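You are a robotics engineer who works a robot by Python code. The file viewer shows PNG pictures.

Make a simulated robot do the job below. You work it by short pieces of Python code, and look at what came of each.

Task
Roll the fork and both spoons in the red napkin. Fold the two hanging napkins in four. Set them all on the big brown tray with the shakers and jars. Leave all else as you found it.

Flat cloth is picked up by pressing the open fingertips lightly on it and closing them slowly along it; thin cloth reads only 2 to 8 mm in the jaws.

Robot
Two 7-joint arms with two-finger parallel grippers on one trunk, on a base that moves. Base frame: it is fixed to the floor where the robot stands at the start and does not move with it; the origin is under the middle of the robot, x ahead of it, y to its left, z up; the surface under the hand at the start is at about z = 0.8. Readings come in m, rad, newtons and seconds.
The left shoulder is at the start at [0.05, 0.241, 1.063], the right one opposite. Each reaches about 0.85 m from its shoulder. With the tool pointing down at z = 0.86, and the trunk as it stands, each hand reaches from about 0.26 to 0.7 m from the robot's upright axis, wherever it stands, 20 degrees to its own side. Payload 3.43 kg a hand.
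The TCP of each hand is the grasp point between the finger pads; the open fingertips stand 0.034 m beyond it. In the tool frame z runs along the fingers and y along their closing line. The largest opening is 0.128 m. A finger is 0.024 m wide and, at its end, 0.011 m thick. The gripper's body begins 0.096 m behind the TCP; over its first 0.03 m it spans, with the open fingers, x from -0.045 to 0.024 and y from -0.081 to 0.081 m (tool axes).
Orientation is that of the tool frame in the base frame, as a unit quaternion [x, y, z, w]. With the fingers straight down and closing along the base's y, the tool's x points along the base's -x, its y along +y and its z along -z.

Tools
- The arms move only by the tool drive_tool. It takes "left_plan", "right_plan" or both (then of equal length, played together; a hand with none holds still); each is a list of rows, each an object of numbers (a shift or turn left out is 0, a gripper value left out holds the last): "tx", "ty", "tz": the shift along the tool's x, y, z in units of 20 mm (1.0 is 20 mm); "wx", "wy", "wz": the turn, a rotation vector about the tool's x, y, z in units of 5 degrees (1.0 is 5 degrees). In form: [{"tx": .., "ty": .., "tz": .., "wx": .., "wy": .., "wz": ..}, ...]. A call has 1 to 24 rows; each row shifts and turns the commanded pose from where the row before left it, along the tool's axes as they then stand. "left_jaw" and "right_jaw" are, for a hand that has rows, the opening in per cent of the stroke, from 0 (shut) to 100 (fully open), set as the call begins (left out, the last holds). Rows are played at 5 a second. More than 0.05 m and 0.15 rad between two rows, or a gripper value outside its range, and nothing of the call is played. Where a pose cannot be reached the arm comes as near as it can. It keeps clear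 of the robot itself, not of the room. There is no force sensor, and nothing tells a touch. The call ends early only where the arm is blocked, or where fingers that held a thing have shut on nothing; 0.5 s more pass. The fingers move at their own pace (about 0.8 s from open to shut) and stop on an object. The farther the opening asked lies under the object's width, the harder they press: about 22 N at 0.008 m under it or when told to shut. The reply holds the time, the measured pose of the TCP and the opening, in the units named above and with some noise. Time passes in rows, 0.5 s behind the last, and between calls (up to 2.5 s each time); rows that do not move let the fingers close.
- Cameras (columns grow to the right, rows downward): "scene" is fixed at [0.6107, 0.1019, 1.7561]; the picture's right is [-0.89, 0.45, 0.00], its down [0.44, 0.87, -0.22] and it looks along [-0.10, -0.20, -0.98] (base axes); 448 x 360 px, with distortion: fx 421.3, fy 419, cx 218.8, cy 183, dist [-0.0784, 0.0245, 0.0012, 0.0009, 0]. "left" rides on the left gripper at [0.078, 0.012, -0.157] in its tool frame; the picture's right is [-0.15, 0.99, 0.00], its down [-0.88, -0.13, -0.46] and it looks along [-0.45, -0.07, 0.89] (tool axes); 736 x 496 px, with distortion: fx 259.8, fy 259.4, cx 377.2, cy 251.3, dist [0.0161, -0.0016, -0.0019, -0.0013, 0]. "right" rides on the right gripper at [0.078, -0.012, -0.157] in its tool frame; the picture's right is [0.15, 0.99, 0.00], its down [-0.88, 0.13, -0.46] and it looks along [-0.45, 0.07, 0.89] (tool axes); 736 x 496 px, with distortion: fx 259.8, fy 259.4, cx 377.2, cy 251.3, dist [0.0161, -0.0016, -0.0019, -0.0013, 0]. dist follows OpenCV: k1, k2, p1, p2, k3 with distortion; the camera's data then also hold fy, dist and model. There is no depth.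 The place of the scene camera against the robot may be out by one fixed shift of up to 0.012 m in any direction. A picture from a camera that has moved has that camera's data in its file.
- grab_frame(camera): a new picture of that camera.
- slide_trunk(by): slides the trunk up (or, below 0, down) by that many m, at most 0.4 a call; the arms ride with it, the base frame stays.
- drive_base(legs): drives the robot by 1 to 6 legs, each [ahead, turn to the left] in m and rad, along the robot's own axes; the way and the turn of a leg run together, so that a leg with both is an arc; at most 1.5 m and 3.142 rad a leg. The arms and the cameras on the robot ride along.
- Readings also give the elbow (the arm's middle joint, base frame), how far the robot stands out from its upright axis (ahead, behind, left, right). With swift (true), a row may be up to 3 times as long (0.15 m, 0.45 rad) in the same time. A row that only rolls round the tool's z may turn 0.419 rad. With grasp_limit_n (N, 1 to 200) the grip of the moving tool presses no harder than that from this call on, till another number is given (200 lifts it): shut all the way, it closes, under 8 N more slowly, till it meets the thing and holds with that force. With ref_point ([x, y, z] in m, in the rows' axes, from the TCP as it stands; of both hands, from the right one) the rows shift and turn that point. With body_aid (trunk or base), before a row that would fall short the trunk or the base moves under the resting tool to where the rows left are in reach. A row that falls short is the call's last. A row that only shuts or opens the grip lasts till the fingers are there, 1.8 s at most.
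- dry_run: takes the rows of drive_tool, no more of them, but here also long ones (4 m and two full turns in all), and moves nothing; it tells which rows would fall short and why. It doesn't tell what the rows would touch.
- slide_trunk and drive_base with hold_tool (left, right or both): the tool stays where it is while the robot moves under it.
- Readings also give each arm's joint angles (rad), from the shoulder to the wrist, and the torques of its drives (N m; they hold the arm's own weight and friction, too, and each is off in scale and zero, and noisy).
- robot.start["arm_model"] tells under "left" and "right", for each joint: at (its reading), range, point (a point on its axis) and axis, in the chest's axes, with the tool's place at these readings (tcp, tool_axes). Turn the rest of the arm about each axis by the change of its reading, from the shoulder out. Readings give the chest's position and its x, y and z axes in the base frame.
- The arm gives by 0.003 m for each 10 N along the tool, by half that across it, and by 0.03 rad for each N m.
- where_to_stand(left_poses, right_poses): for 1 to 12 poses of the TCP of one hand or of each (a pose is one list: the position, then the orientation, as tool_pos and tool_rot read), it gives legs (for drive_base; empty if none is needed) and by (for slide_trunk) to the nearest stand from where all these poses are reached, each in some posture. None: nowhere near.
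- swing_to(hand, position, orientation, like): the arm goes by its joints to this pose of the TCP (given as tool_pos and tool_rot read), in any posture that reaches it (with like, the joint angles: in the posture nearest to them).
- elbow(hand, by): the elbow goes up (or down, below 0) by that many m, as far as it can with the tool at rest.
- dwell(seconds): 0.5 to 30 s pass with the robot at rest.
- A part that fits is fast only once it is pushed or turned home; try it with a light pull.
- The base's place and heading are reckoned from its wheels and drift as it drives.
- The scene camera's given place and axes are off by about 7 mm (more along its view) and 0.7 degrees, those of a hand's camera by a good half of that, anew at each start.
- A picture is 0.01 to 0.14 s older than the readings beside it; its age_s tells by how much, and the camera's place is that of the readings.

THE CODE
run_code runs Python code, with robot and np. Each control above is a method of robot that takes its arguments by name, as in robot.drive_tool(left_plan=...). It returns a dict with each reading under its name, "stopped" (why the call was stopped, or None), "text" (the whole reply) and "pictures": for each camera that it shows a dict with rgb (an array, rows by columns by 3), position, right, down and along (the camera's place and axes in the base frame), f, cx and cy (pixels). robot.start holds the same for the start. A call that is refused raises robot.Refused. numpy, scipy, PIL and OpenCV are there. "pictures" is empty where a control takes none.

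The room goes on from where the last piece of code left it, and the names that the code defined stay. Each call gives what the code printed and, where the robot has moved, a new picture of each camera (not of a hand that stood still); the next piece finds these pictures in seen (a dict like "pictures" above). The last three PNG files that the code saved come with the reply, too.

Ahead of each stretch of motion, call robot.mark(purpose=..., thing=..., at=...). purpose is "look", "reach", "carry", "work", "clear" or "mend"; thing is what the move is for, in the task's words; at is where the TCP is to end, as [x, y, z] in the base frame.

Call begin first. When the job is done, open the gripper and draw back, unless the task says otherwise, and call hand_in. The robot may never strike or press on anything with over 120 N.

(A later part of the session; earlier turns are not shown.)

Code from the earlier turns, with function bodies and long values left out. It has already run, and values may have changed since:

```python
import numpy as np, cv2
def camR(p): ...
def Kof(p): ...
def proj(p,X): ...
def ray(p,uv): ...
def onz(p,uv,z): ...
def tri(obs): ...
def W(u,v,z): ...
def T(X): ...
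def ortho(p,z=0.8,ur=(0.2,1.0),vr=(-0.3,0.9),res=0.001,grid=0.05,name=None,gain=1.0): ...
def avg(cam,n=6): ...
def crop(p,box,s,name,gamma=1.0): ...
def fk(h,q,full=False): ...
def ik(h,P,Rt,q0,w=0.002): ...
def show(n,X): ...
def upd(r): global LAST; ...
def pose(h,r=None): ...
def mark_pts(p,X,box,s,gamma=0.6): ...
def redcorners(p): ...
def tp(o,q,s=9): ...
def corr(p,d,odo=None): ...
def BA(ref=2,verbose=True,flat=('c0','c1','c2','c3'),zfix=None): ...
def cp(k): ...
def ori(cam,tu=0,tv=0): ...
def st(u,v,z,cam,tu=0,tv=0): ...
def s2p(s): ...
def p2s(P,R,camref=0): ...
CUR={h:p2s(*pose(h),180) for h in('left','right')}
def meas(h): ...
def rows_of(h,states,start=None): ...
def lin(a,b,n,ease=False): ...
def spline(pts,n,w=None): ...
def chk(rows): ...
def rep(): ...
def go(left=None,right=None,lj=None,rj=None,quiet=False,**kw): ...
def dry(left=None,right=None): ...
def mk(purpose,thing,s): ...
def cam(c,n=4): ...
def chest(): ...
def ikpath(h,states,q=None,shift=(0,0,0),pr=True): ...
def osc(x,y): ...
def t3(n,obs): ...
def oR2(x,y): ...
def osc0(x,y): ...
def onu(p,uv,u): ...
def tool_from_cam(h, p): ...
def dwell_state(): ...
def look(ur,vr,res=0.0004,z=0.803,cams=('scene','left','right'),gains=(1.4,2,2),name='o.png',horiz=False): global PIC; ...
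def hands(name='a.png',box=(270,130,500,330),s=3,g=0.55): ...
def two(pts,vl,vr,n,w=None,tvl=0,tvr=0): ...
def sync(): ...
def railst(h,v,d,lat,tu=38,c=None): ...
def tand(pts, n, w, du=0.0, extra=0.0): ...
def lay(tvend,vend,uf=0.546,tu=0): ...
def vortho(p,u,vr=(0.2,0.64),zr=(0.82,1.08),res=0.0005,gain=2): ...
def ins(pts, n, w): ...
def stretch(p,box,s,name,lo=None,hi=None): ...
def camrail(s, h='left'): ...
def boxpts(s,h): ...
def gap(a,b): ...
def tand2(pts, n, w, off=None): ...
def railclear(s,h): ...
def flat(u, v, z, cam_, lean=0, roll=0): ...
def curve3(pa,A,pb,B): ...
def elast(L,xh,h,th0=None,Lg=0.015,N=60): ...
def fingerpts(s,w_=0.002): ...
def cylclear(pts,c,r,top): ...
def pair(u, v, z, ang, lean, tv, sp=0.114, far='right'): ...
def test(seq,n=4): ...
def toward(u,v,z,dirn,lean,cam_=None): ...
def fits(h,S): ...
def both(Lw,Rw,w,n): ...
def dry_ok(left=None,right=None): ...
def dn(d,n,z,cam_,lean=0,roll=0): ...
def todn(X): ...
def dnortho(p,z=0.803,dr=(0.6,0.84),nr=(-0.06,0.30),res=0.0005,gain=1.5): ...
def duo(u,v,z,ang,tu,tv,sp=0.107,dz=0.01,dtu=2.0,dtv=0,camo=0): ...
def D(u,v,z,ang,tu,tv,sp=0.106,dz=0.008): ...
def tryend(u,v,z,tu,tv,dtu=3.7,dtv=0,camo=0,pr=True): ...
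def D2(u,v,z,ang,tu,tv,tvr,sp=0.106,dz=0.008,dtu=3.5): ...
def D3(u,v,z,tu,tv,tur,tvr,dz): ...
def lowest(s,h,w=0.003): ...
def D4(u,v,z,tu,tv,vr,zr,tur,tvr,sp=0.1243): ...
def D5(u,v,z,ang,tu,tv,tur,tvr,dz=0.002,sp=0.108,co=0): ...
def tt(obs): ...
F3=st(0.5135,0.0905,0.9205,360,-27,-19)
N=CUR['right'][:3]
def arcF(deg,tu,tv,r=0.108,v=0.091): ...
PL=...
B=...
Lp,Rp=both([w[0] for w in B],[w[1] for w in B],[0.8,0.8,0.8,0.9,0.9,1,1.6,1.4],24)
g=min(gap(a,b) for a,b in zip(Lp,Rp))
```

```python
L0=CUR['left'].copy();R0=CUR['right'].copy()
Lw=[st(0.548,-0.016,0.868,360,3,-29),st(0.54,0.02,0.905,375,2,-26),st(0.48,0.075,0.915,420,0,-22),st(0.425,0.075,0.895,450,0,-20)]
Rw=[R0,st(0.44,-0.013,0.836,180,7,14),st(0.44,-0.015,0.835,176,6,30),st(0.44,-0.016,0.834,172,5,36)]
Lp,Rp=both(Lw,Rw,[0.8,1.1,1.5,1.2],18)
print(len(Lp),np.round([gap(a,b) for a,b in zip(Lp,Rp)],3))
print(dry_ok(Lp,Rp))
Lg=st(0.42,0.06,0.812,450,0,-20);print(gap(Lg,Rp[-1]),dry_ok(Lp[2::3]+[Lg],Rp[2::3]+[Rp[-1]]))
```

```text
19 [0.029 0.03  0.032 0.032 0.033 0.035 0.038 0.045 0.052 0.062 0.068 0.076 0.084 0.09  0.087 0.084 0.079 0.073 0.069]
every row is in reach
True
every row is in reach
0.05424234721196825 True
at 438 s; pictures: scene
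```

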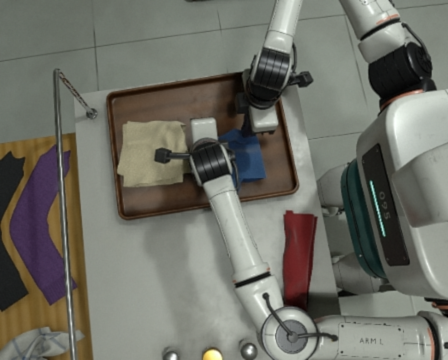

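```python
Rw=[R0,st(0.44,-0.013,0.837,180,7,10),st(0.44,-0.015,0.836,177,6,22),st(0.44,-0.016,0.835,174,5,28)]
Lp,Rp=both(Lw,Rw,[0.8,1.1,1.5,1.2],18)
if dry_ok(Lp,Rp):
    mk('mend','blue napkin',Lg)
    go(left=[L0],lj=20,quiet=True)
    go(left=Lp[:6],right=Rp[:6],quiet=True)
    go(left=Lp[6:],right=Rp[6:],lj=55)
    look((0.36,0.62),(-0.08,0.18),res=0.0005,z=0.812,horiz=True,gains=(1.8,2.4,2.8))
    crop(PIC['left'],(200,120,500,340),4,'a.png',0.5);crop(PIC['right'],(330,140,560,340),5,'b.png',0.5)
```

```text
every row is in reach
left at [0.425  0.0749 0.8953] [449.7  -0.2 -20. ] err mm [-0.  -0.1  0.3] [-0.3 -0.2 -0. ] w 0.0546 q [2.332, -0.052, -1.962, 1.78, -0.764, 0.763, 2.995]
right at [ 0.4408 -0.0159  0.8354] [174.2   4.9  27.9] err mm [0.8 0.1 0.4] [ 0.2 -0.1 -0.1] w 0.0029 q [2.143, 1.611, -2.093, 2.3, -1.23, 1.244, -2.384]
at 443 s; pictures: scene, right, left, o.png, a.png, b.png
```

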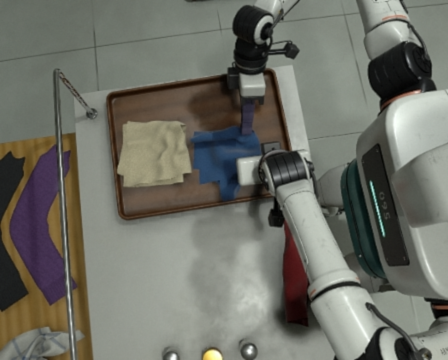

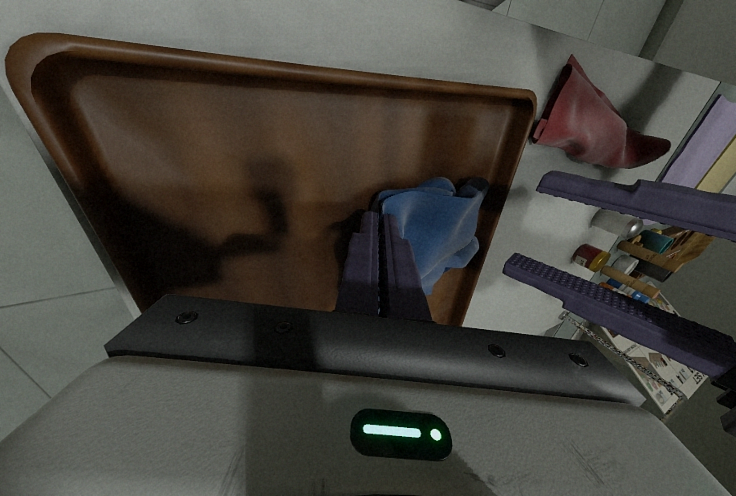

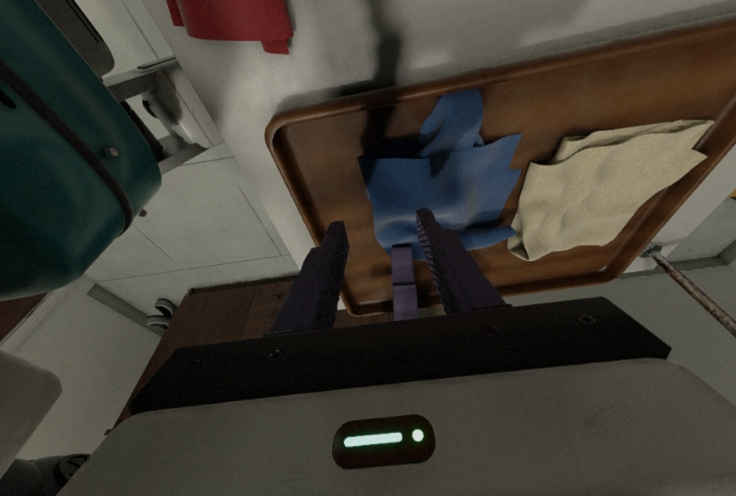

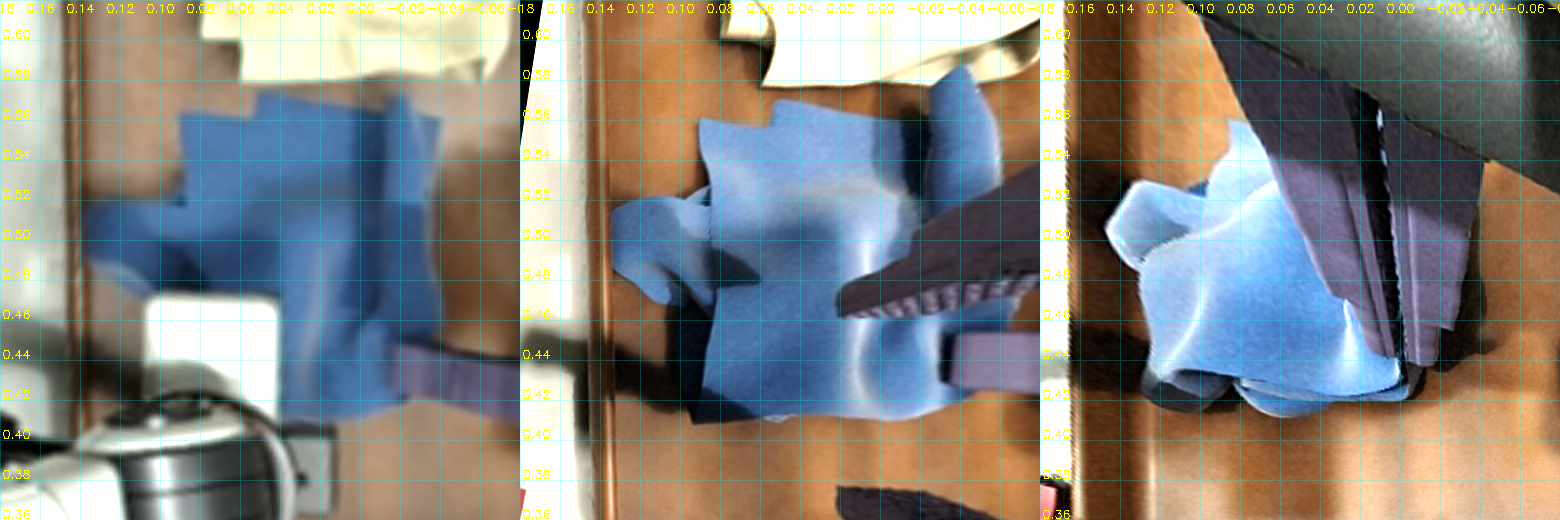

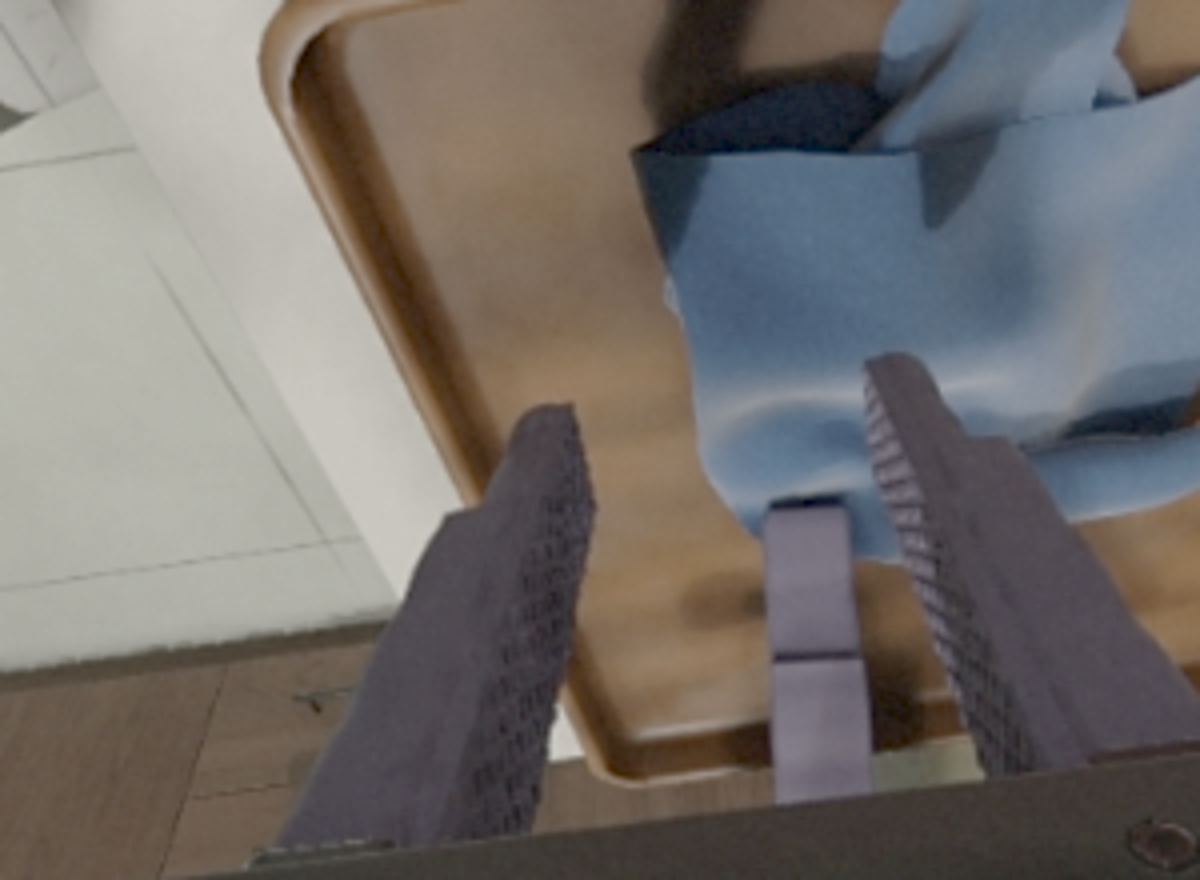

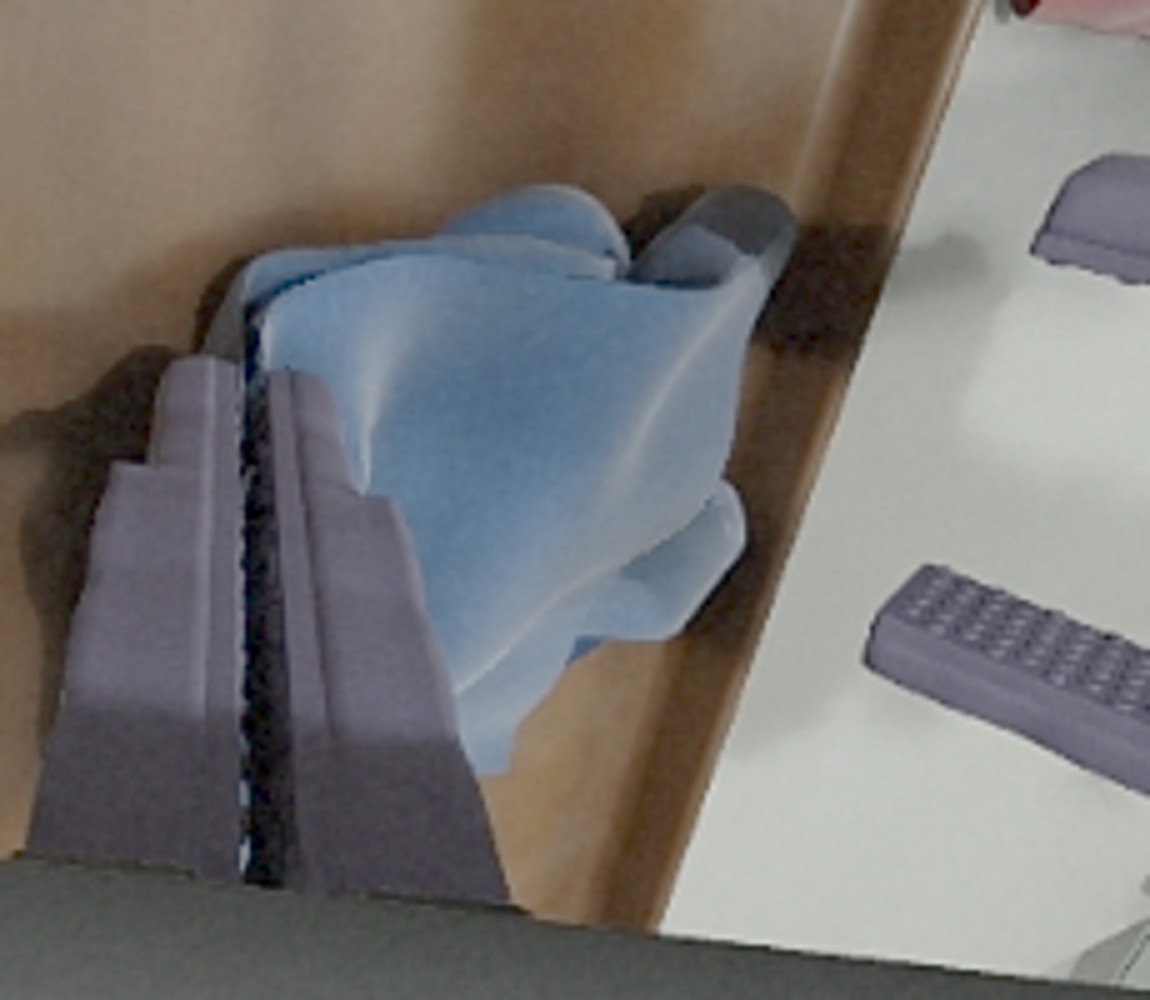

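```python
Rw=[st(0.445,-0.017,0.875,160,3,34),st(0.46,-0.022,0.95,125,1,46),st(0.47,-0.028,1.012,90,0,56)]
Lw=[st(0.435,0.115,0.935,450,0,-24),st(0.455,0.15,0.99,450,0,-31),st(0.47,0.15,1.03,450,0,-36)]
Lp,Rp=both(Lw,Rw,[1,1.3,1.3],18)
print(len(Lp),np.round([gap(a,b) for a,b in zip(Lp,Rp)],3))
Lg=st(0.47,0.045,0.945,450,0,-35);print(gap(Lg,Rp[-1]))
print(dry_ok(Lp+[Lg],Rp+[Rp[-1]]))
```

```text
18 [0.077 0.085 0.092 0.098 0.104 0.11  0.116 0.123 0.13  0.137 0.142 0.145 0.147 0.15  0.153 0.156 0.159 0.162]
0.08602426722744803
every row is in reach
True
at 443 s; pictures: scene
```

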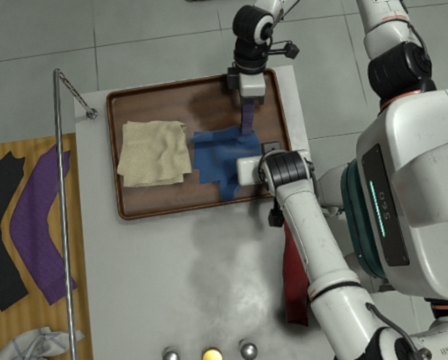

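```python
Lw=[st(0.435,0.115,0.935,450,0,-24),st(0.455,0.145,0.985,450,0,-31),st(0.47,0.135,1.015,450,0,-36)]
Lp,Rp=both(Lw,Rw,[1,1.3,1.3],18)
mk('mend','blue napkin',Rw[-1])
go(left=Lp,right=Rp,lj=85)
PL=cam('left',8);PS=cam('scene',8);PR=cam('right',8)
crop(PL,(250,120,520,340),4,'a.png',0.45);crop(PR,(250,60,520,340),4,'b.png',0.45);crop(PS,(180,70,310,220),7,'c.png',0.6)
```

```text
left at [0.4698 0.134  1.0161] [449.9   0.1 -35.8] err mm [-0.2 -1.   1.1] [-0.1  0.1  0.2] w 0.0846 q [2.419, 0.361, -1.967, 1.84, -0.522, 0.801, 2.634]
right at [ 0.4706 -0.0282  1.0131] [90.2 -0.4 56.1] err mm [ 0.6 -0.2  1.1] [ 0.2 -0.4  0.1] w 0.0029 q [2.196, 1.559, -1.874, 1.843, -0.564, 1.491, -1.134]
at 448 s; pictures: scene, right, left, a.png, b.png, c.png
```

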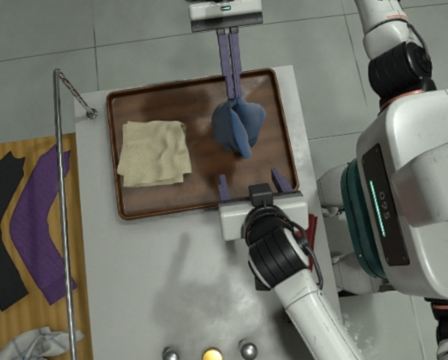

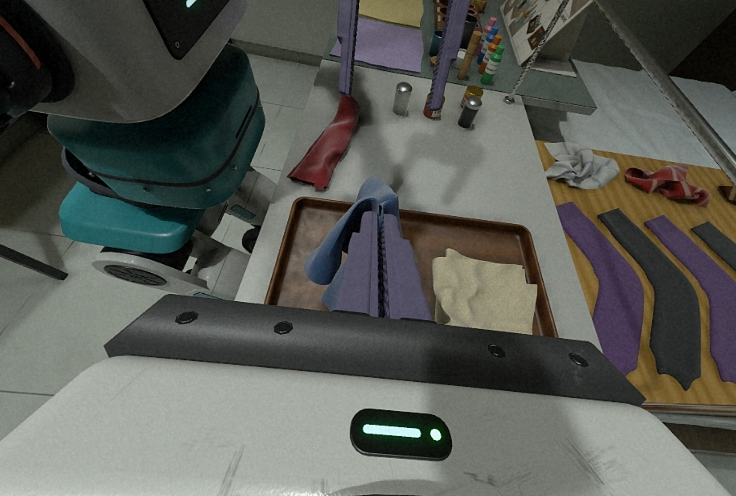

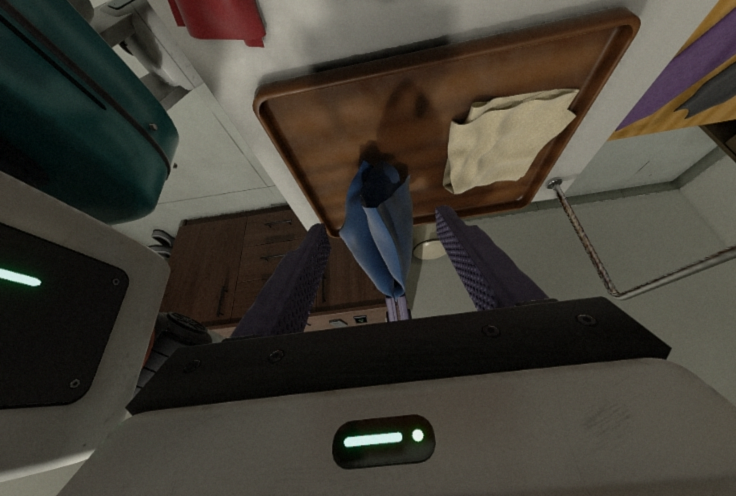

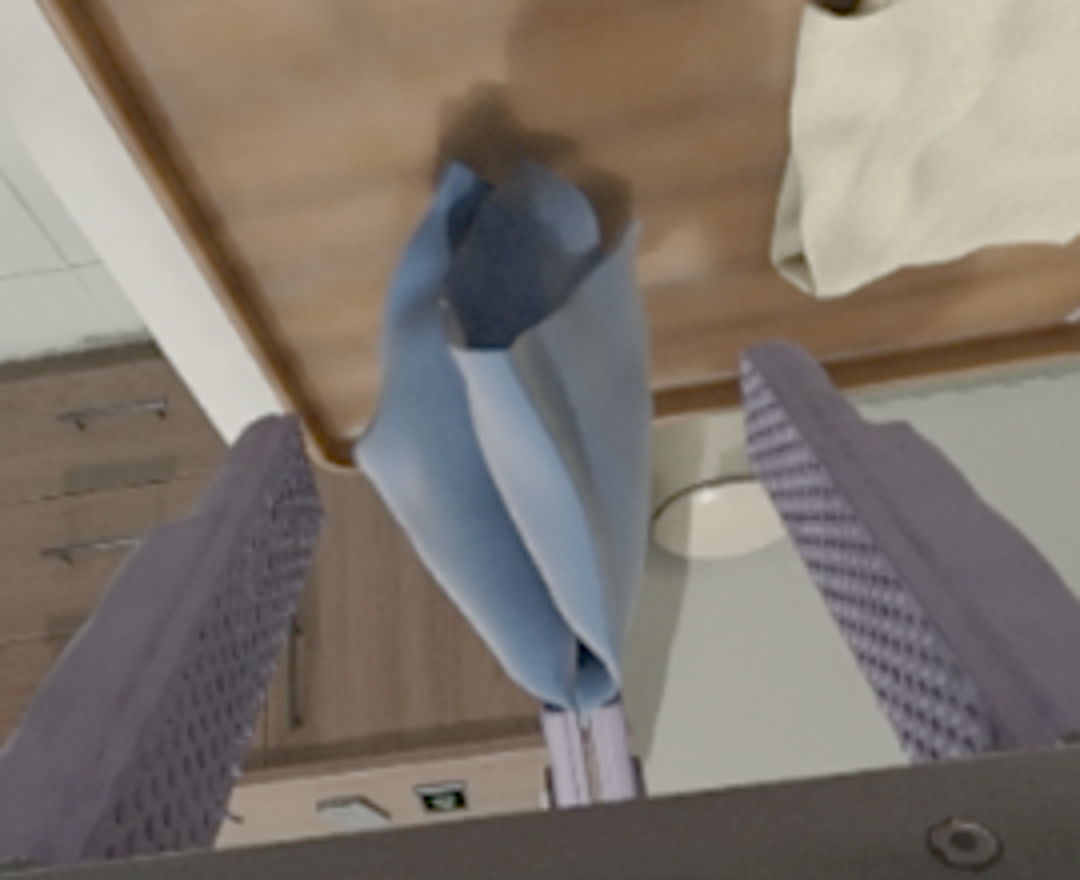

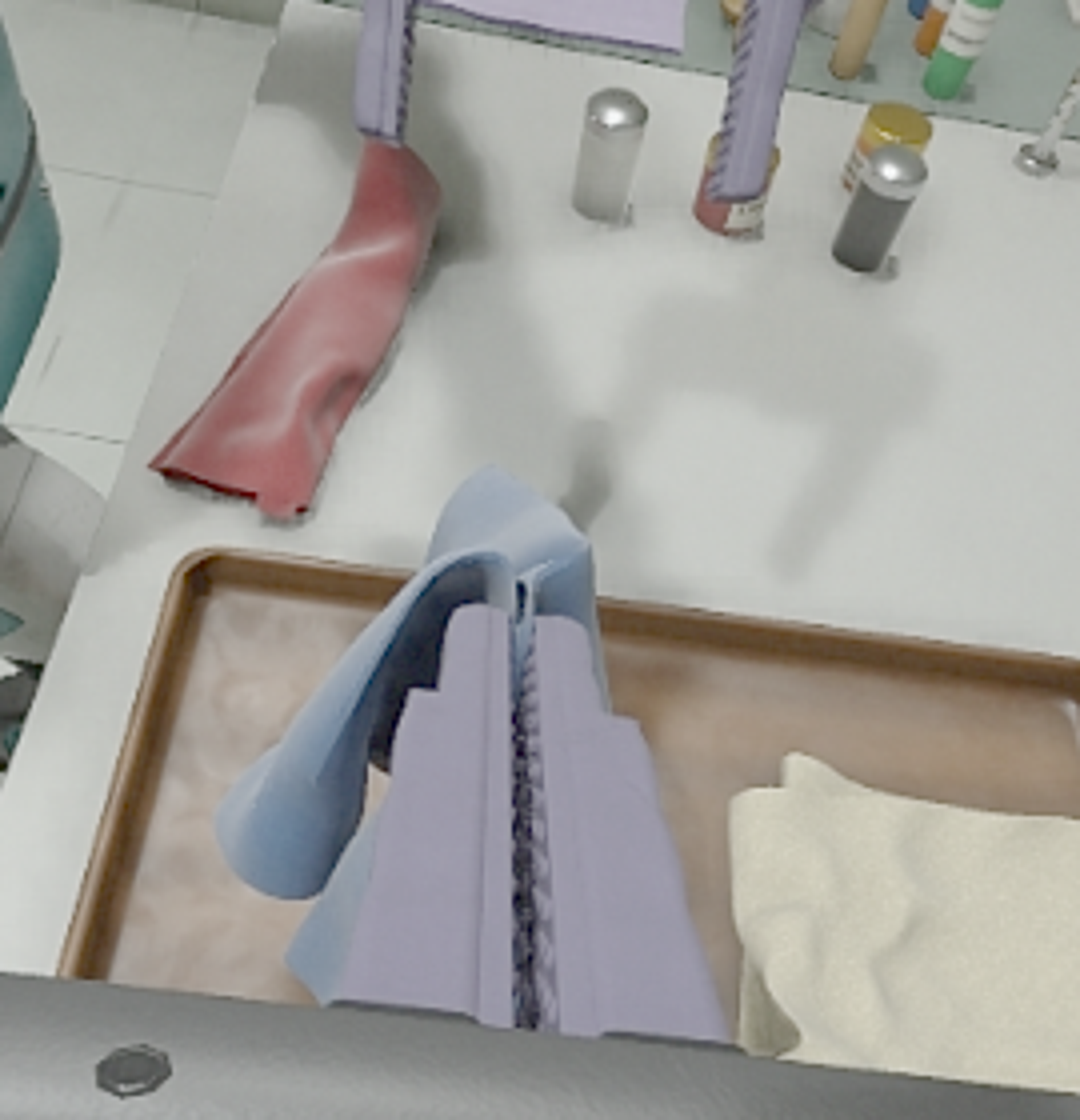

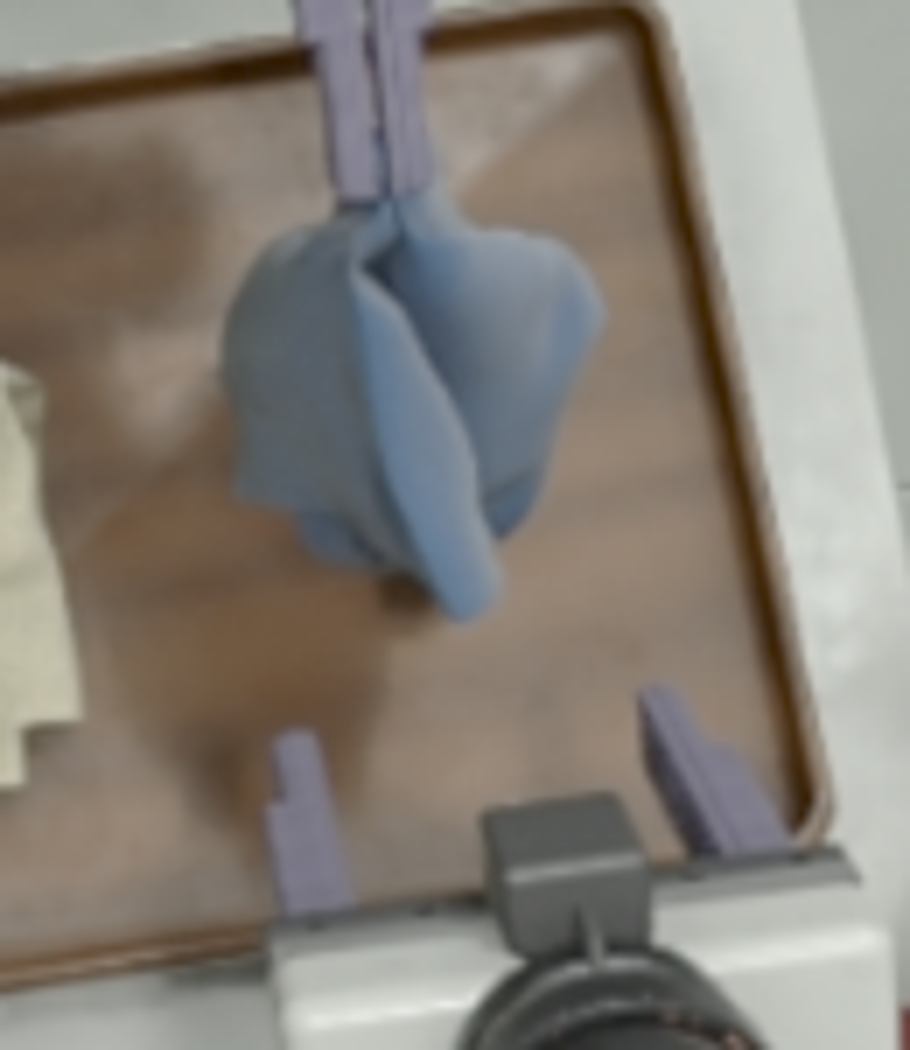

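```python
print('top end',tt([(PL,(370,207.5)),(PS,(246.4,158.6))]),tt([(PR,(372.5,177)),(PS,(246.4,158.6))]))
print('bot end',tt([(PL,(339,233.7)),(PS,(266,114))]),tt([(PR,(305,268)),(PS,(266,114))]),tt([(PR,(305,268)),(PL,(339,233.7))]))
print('P1 corner',tt([(PL,(409.5,176)),(PS,(214,141))]))
print('low',tt([(PL,(363.5,161)),(PS,(252,146))]),tt([(PL,(384,161)),(PS,(227,150))]))
print([T(onz(PR,[(322,300)],z)).round(3) for z in(0.83,0.86,0.89)])
```

```text
top end (array([0.4587, 0.084 , 0.9554]), [0.0018, 0.0018]) (array([0.4621, 0.0835, 0.9539]), [0.0017, 0.0017])
bot end (array([ 0.3986, -0.0201,  0.9155]), [0.0004, 0.0004]) (array([ 0.3999, -0.0233,  0.9066]), [0.0023, 0.0023]) (array([ 0.4001, -0.0251,  0.9117]), [0.0032, 0.0032])
P1 corner (array([0.516 , 0.0016, 0.8446]), [0.0007, 0.0007])
low (array([0.4393, 0.0196, 0.8196]), [0.0101, 0.0101]) (array([0.4846, 0.021 , 0.8249]), [0.0046, 0.0046])
[array([ 0.419, -0.033,  0.83 ]), array([ 0.422, -0.043,  0.86 ]), array([ 0.426, -0.052,  0.89 ])]
at 448 s; pictures: none, as the robot has not moved
```

```python
Rw=[st(0.472,-0.024,1.014,90,0,30),st(0.475,-0.02,1.016,90,0,8)]
Lw=[st(0.47,0.125,0.98,450,0,-46),st(0.465,0.10,0.945,450,0,-58)]
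Lp,Rp=both(Lw,Rw,[1,1],12)
Lg=st(0.46,-0.01,0.915,450,0,-60)
print(min(gap(a,b) for a,b in zip(Lp,Rp)),gap(Lg,Rp[-1]),lowest(Lg,'left',0.1))
if dry_ok(Lp+[Lg],Rp+[Rp[-1]]):
    go(left=Lp,right=Rp,lj=100)
    PL=cam('left',8);PS=cam('scene',8);PR=cam('right',8)
    crop(PL,(250,90,520,340),4,'a.png',0.45);crop(PR,(250,60,520,340),4,'b.png',0.45);crop(PS,(180,70,310,220),7,'c.png',0.6)
```

```text
0.11983354139148146 0.0782220588874328 (np.float64(0.9046076951545867), np.float64(0.9046076951545867))
every row is in reach
left at [0.4647 0.0992 0.9458] [449.7  -0.1 -57.9] err mm [-0.3 -0.8  0.8] [-0.3 -0.1  0.1] w 0.0996 q [2.068, 0.49, -2.012, 2.079, -0.648, 0.246, 2.449]
right at [ 0.4759 -0.0201  1.0169] [90.1 -0.   8.2] err mm [ 0.9 -0.1  0.9] [ 0.1 -0.   0.2] w 0.0029 q [2.482, 1.042, -1.934, 1.911, -0.915, 1.726, -0.663]
at 452 s; pictures: scene, right, left, a.png, b.png, c.png
```

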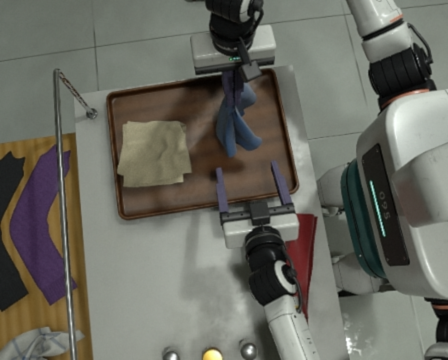

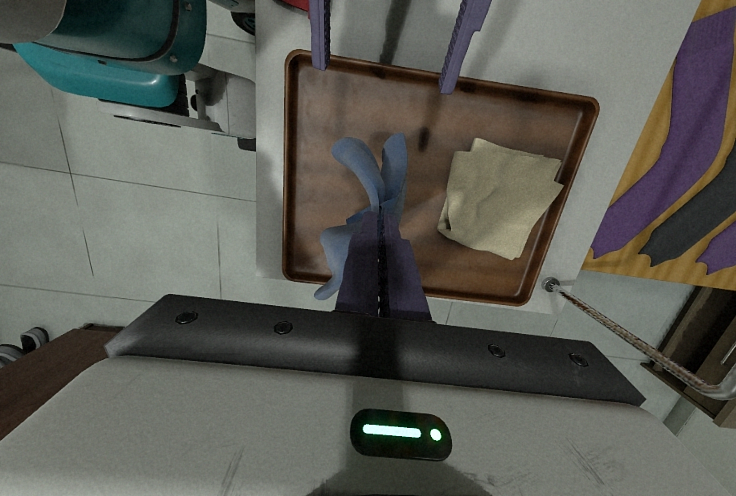

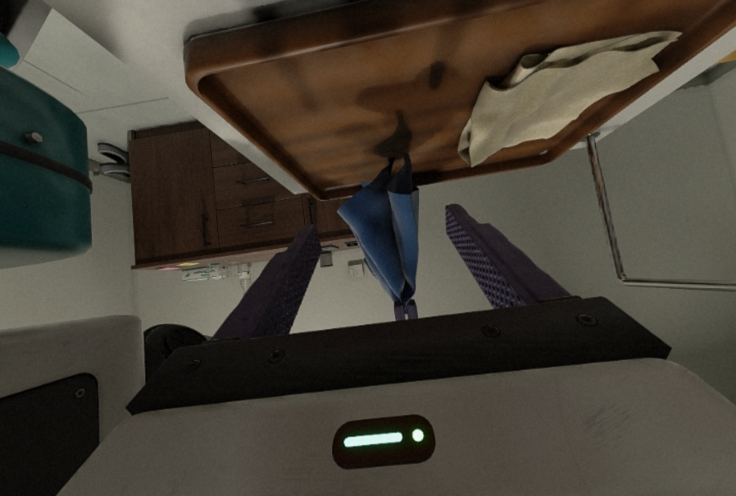

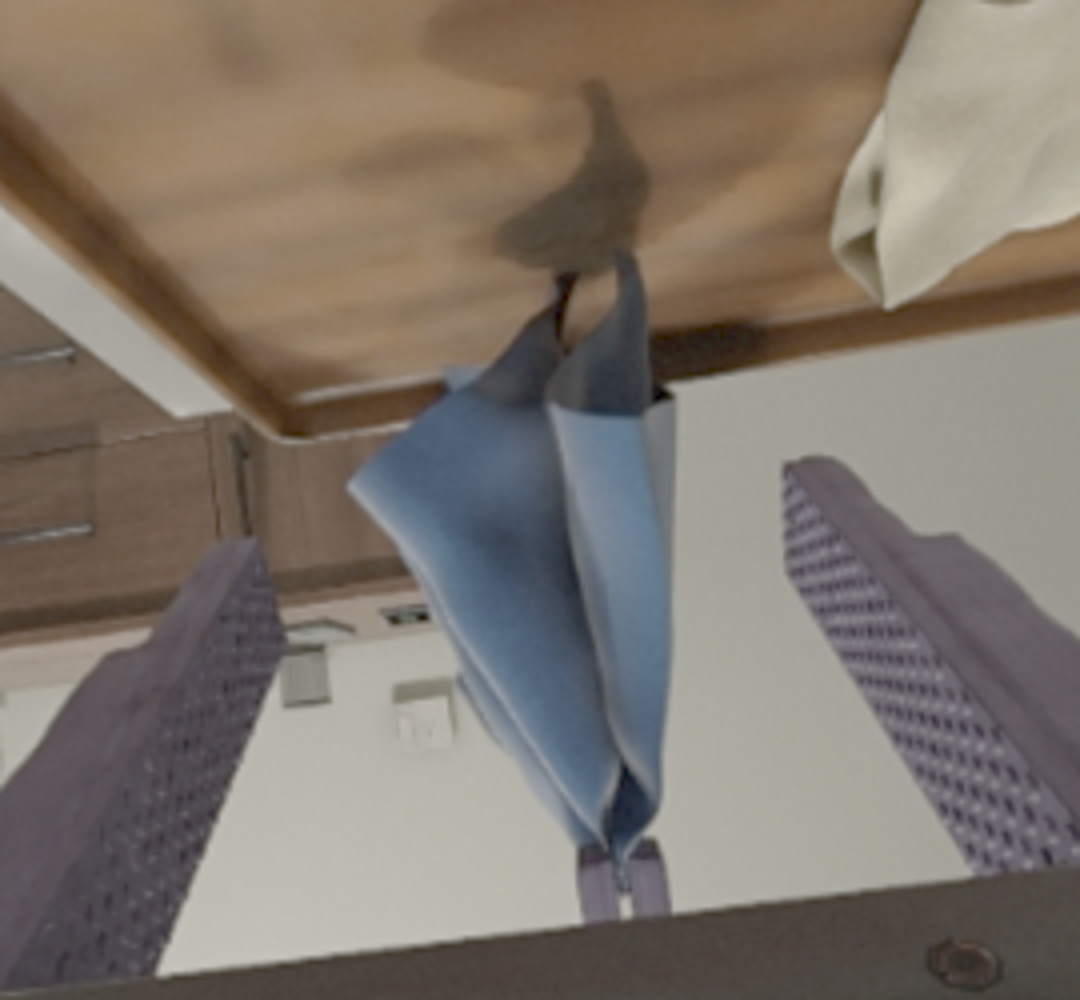

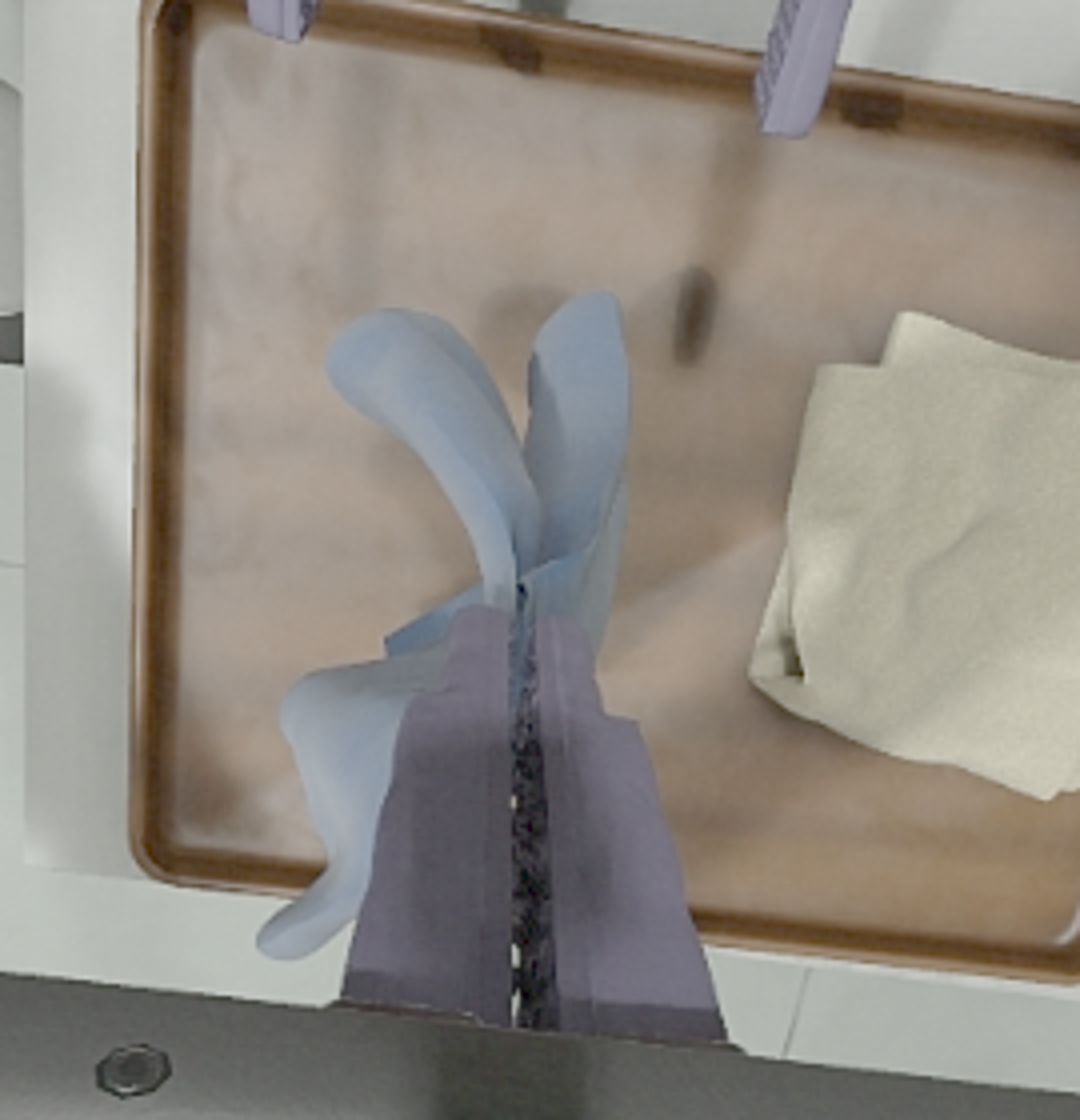

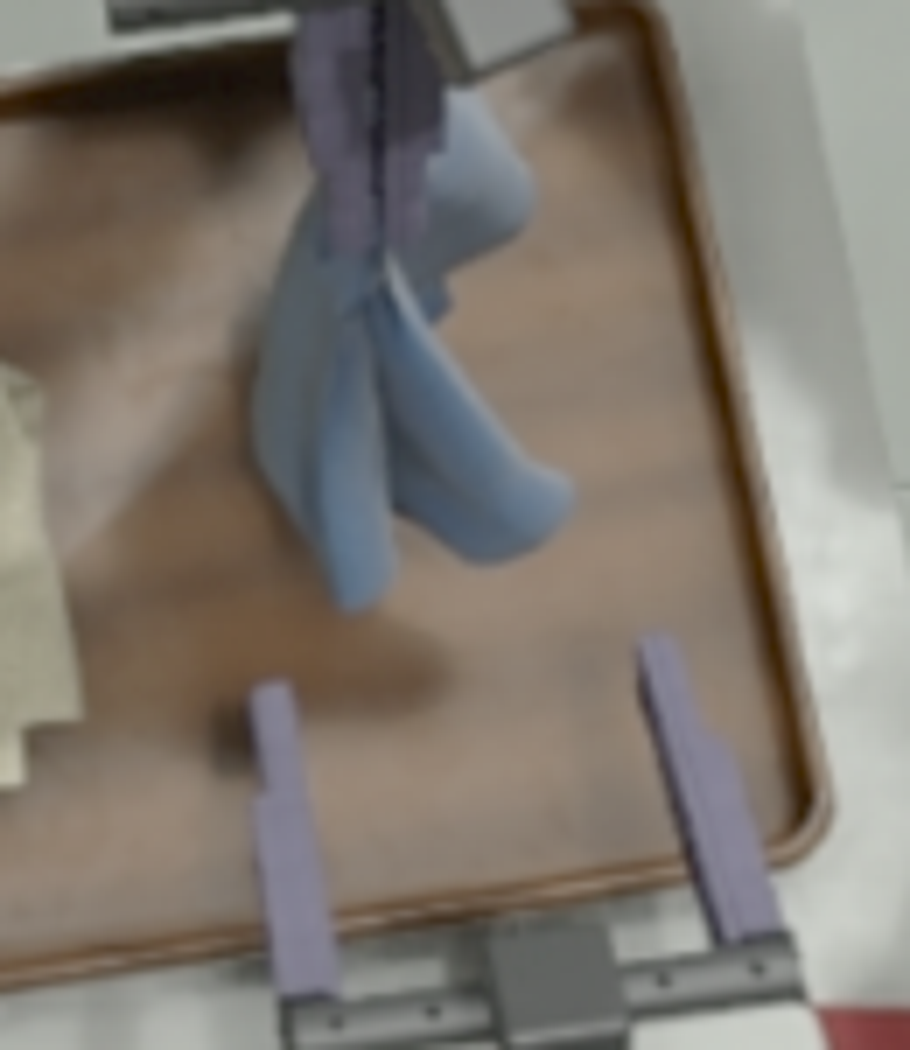

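```python
print('top end',tt([(PL,(400,193.5)),(PS,(231,157))]),tt([(PR,(399,133)),(PS,(231,157))]),tt([(PR,(399,133)),(PL,(400,193.5))]))
print('bot end',tt([(PL,(337,211.5)),(PS,(262,141))]),tt([(PR,(332,151)),(PS,(262,141))]),tt([(PR,(332,151)),(PL,(337,211.5))]))
print('bot front',tt([(PR,(347,137)),(PS,(250,150.5))]))
print('low',tt([(PL,(406,153)),(PS,(224,140))]))
```

```text
top end (array([0.4854, 0.0631, 0.909 ]), [0.0023, 0.0023]) (array([0.4886, 0.0614, 0.9037]), [0.0014, 0.0014]) (array([0.4864, 0.0602, 0.9086]), [0.0031, 0.0031])
bot end (array([0.4171, 0.0377, 0.9102]), [0.0002, 0.0002]) (array([0.4159, 0.0317, 0.8906]), [0.0018, 0.0018]) (array([0.4182, 0.0316, 0.9083]), [0.002, 0.002])
bot front (array([0.4381, 0.0489, 0.8882]), [0.0051, 0.0051])
low (array([0.4969, 0.003 , 0.844 ]), [0.0033, 0.0033])
at 452 s; pictures: none, as the robot has not moved
```

```python
Lg=st(0.456,0.02,0.906,450,0,-60)
Lp,_=both([st(0.456,0.065,0.93,450,0,-60),Lg],None,[1,1.3],9)
if dry_ok(Lp):
    mk('mend','blue napkin',Lg)
    go(left=Lp,lj=112,quiet=True)
    Lg2=Lg.copy();Lg2[0]=0.466
    go(left=lin(Lg,Lg2,3),lj=36,grasp_limit_n=7.5)
    PL=cam('left',8);PS=cam('scene',8);PR=cam('right',8)
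    crop(PL,(270,110,500,340),4,'a.png',0.45);crop(PR,(290,60,480,300),4,'b.png',0.45);crop(PS,(190,80,290,190),8,'c.png',0.6)
```

```text
every row is in reach
left at [0.4657 0.0188 0.9064] [449.6  -0.1 -60. ] err mm [-0.3 -1.2  0.4] [-0.4 -0.1 -0. ] w 0.0995 q [1.972, 0.206, -2.046, 1.927, -0.623, 0.058, 2.442]
right at [ 0.4756 -0.0202  1.0168] [90.2 -0.1  8.1] err mm [ 0.6 -0.2  0.8] [ 0.2 -0.1  0.1] w 0.0029 q [2.482, 1.044, -1.934, 1.913, -0.915, 1.728, -0.663]
at 457 s; pictures: scene, left, a.png, b.png, c.png
```

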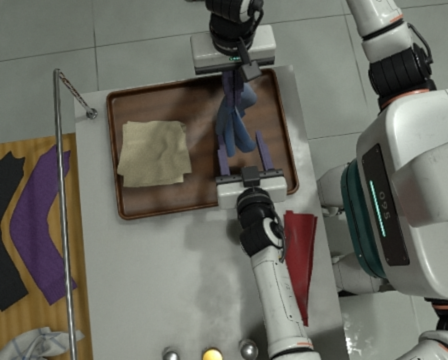

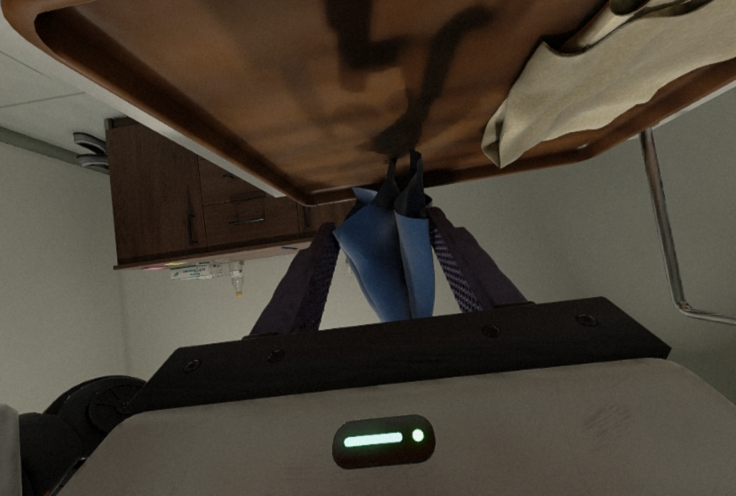

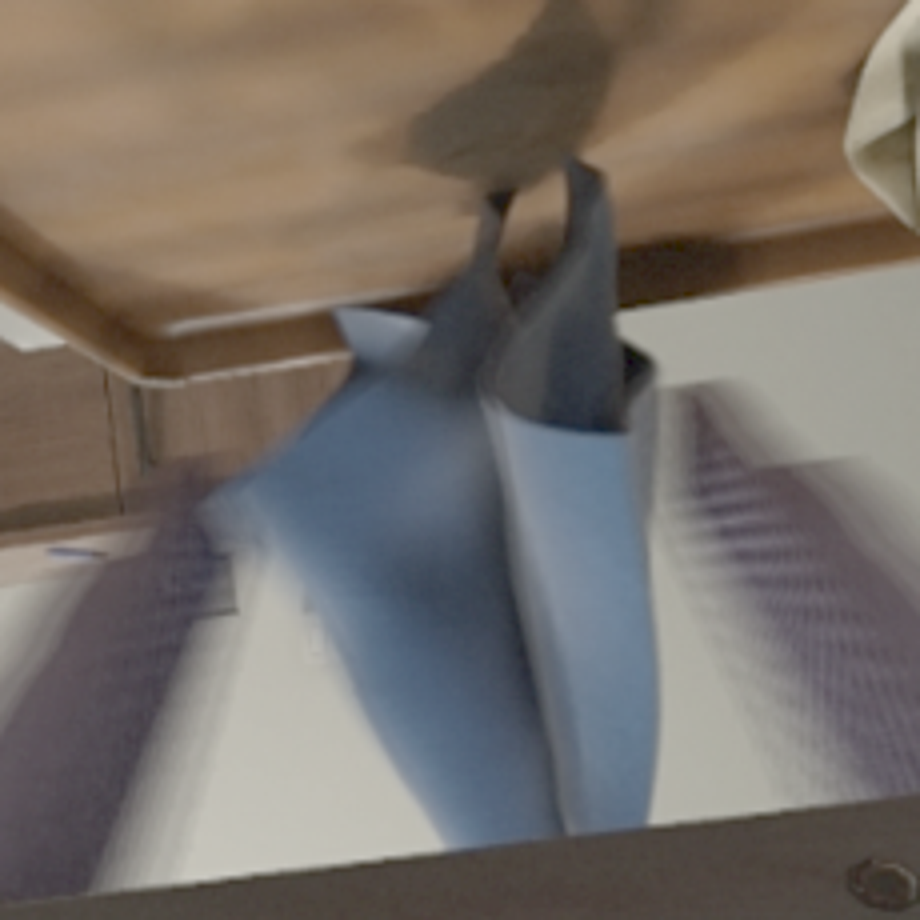

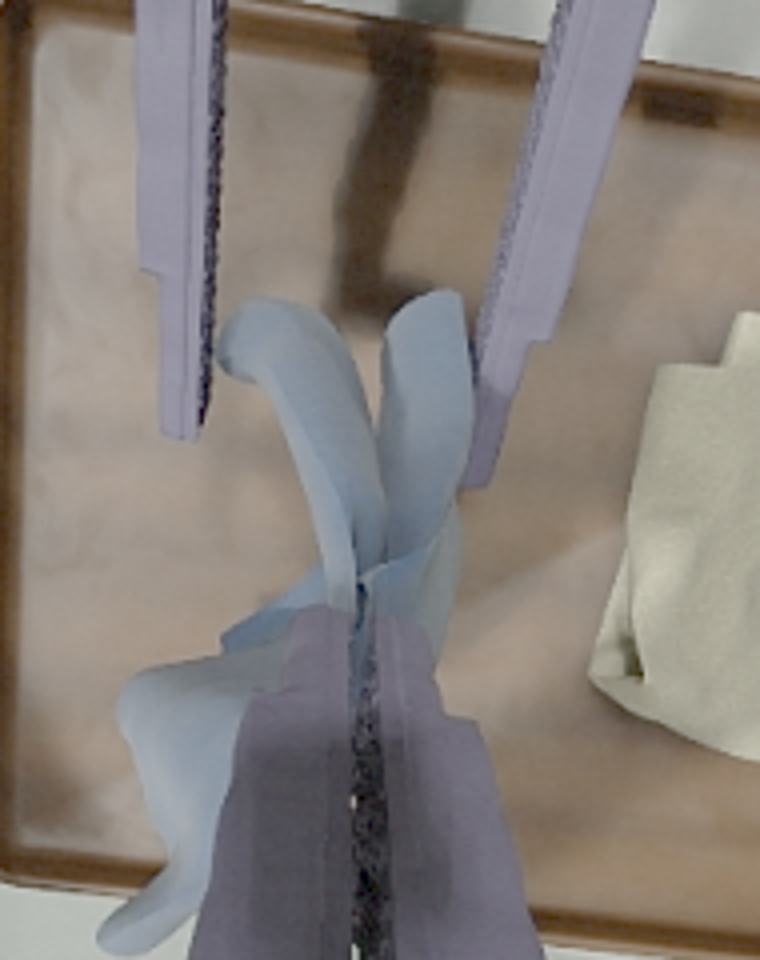

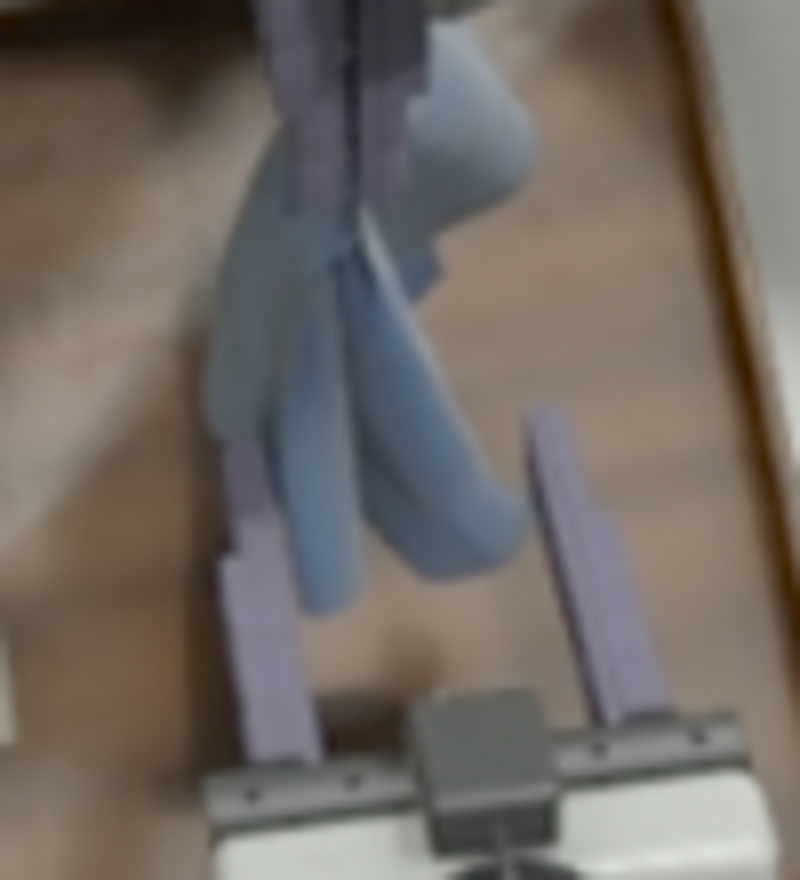

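```python
go(left=[Lg2],lj=36,grasp_limit_n=12)
PL=cam('left',6);PS=cam('scene',6);PR=cam('right',6)
crop(PL,(290,130,480,340),4,'a.png',0.45);crop(PR,(290,60,480,300),4,'b.png',0.45);crop(PS,(190,80,290,190),8,'c.png',0.6)
```

```text
left at [0.4656 0.0188 0.9065] [449.6  -0.1 -60. ] err mm [-0.4 -1.2  0.5] [-0.4 -0.1 -0. ] w 0.0516 q [1.974, 0.204, -2.046, 1.927, -0.621, 0.056, 2.44]
right at [ 0.4756 -0.0203  1.0168] [90.2 -0.1  8.1] err mm [ 0.6 -0.3  0.8] [ 0.2 -0.1  0.1] w 0.0029 q [2.482, 1.042, -1.934, 1.913, -0.915, 1.728, -0.663]
at 459 s; pictures: scene, left, a.png, b.png, c.png
```

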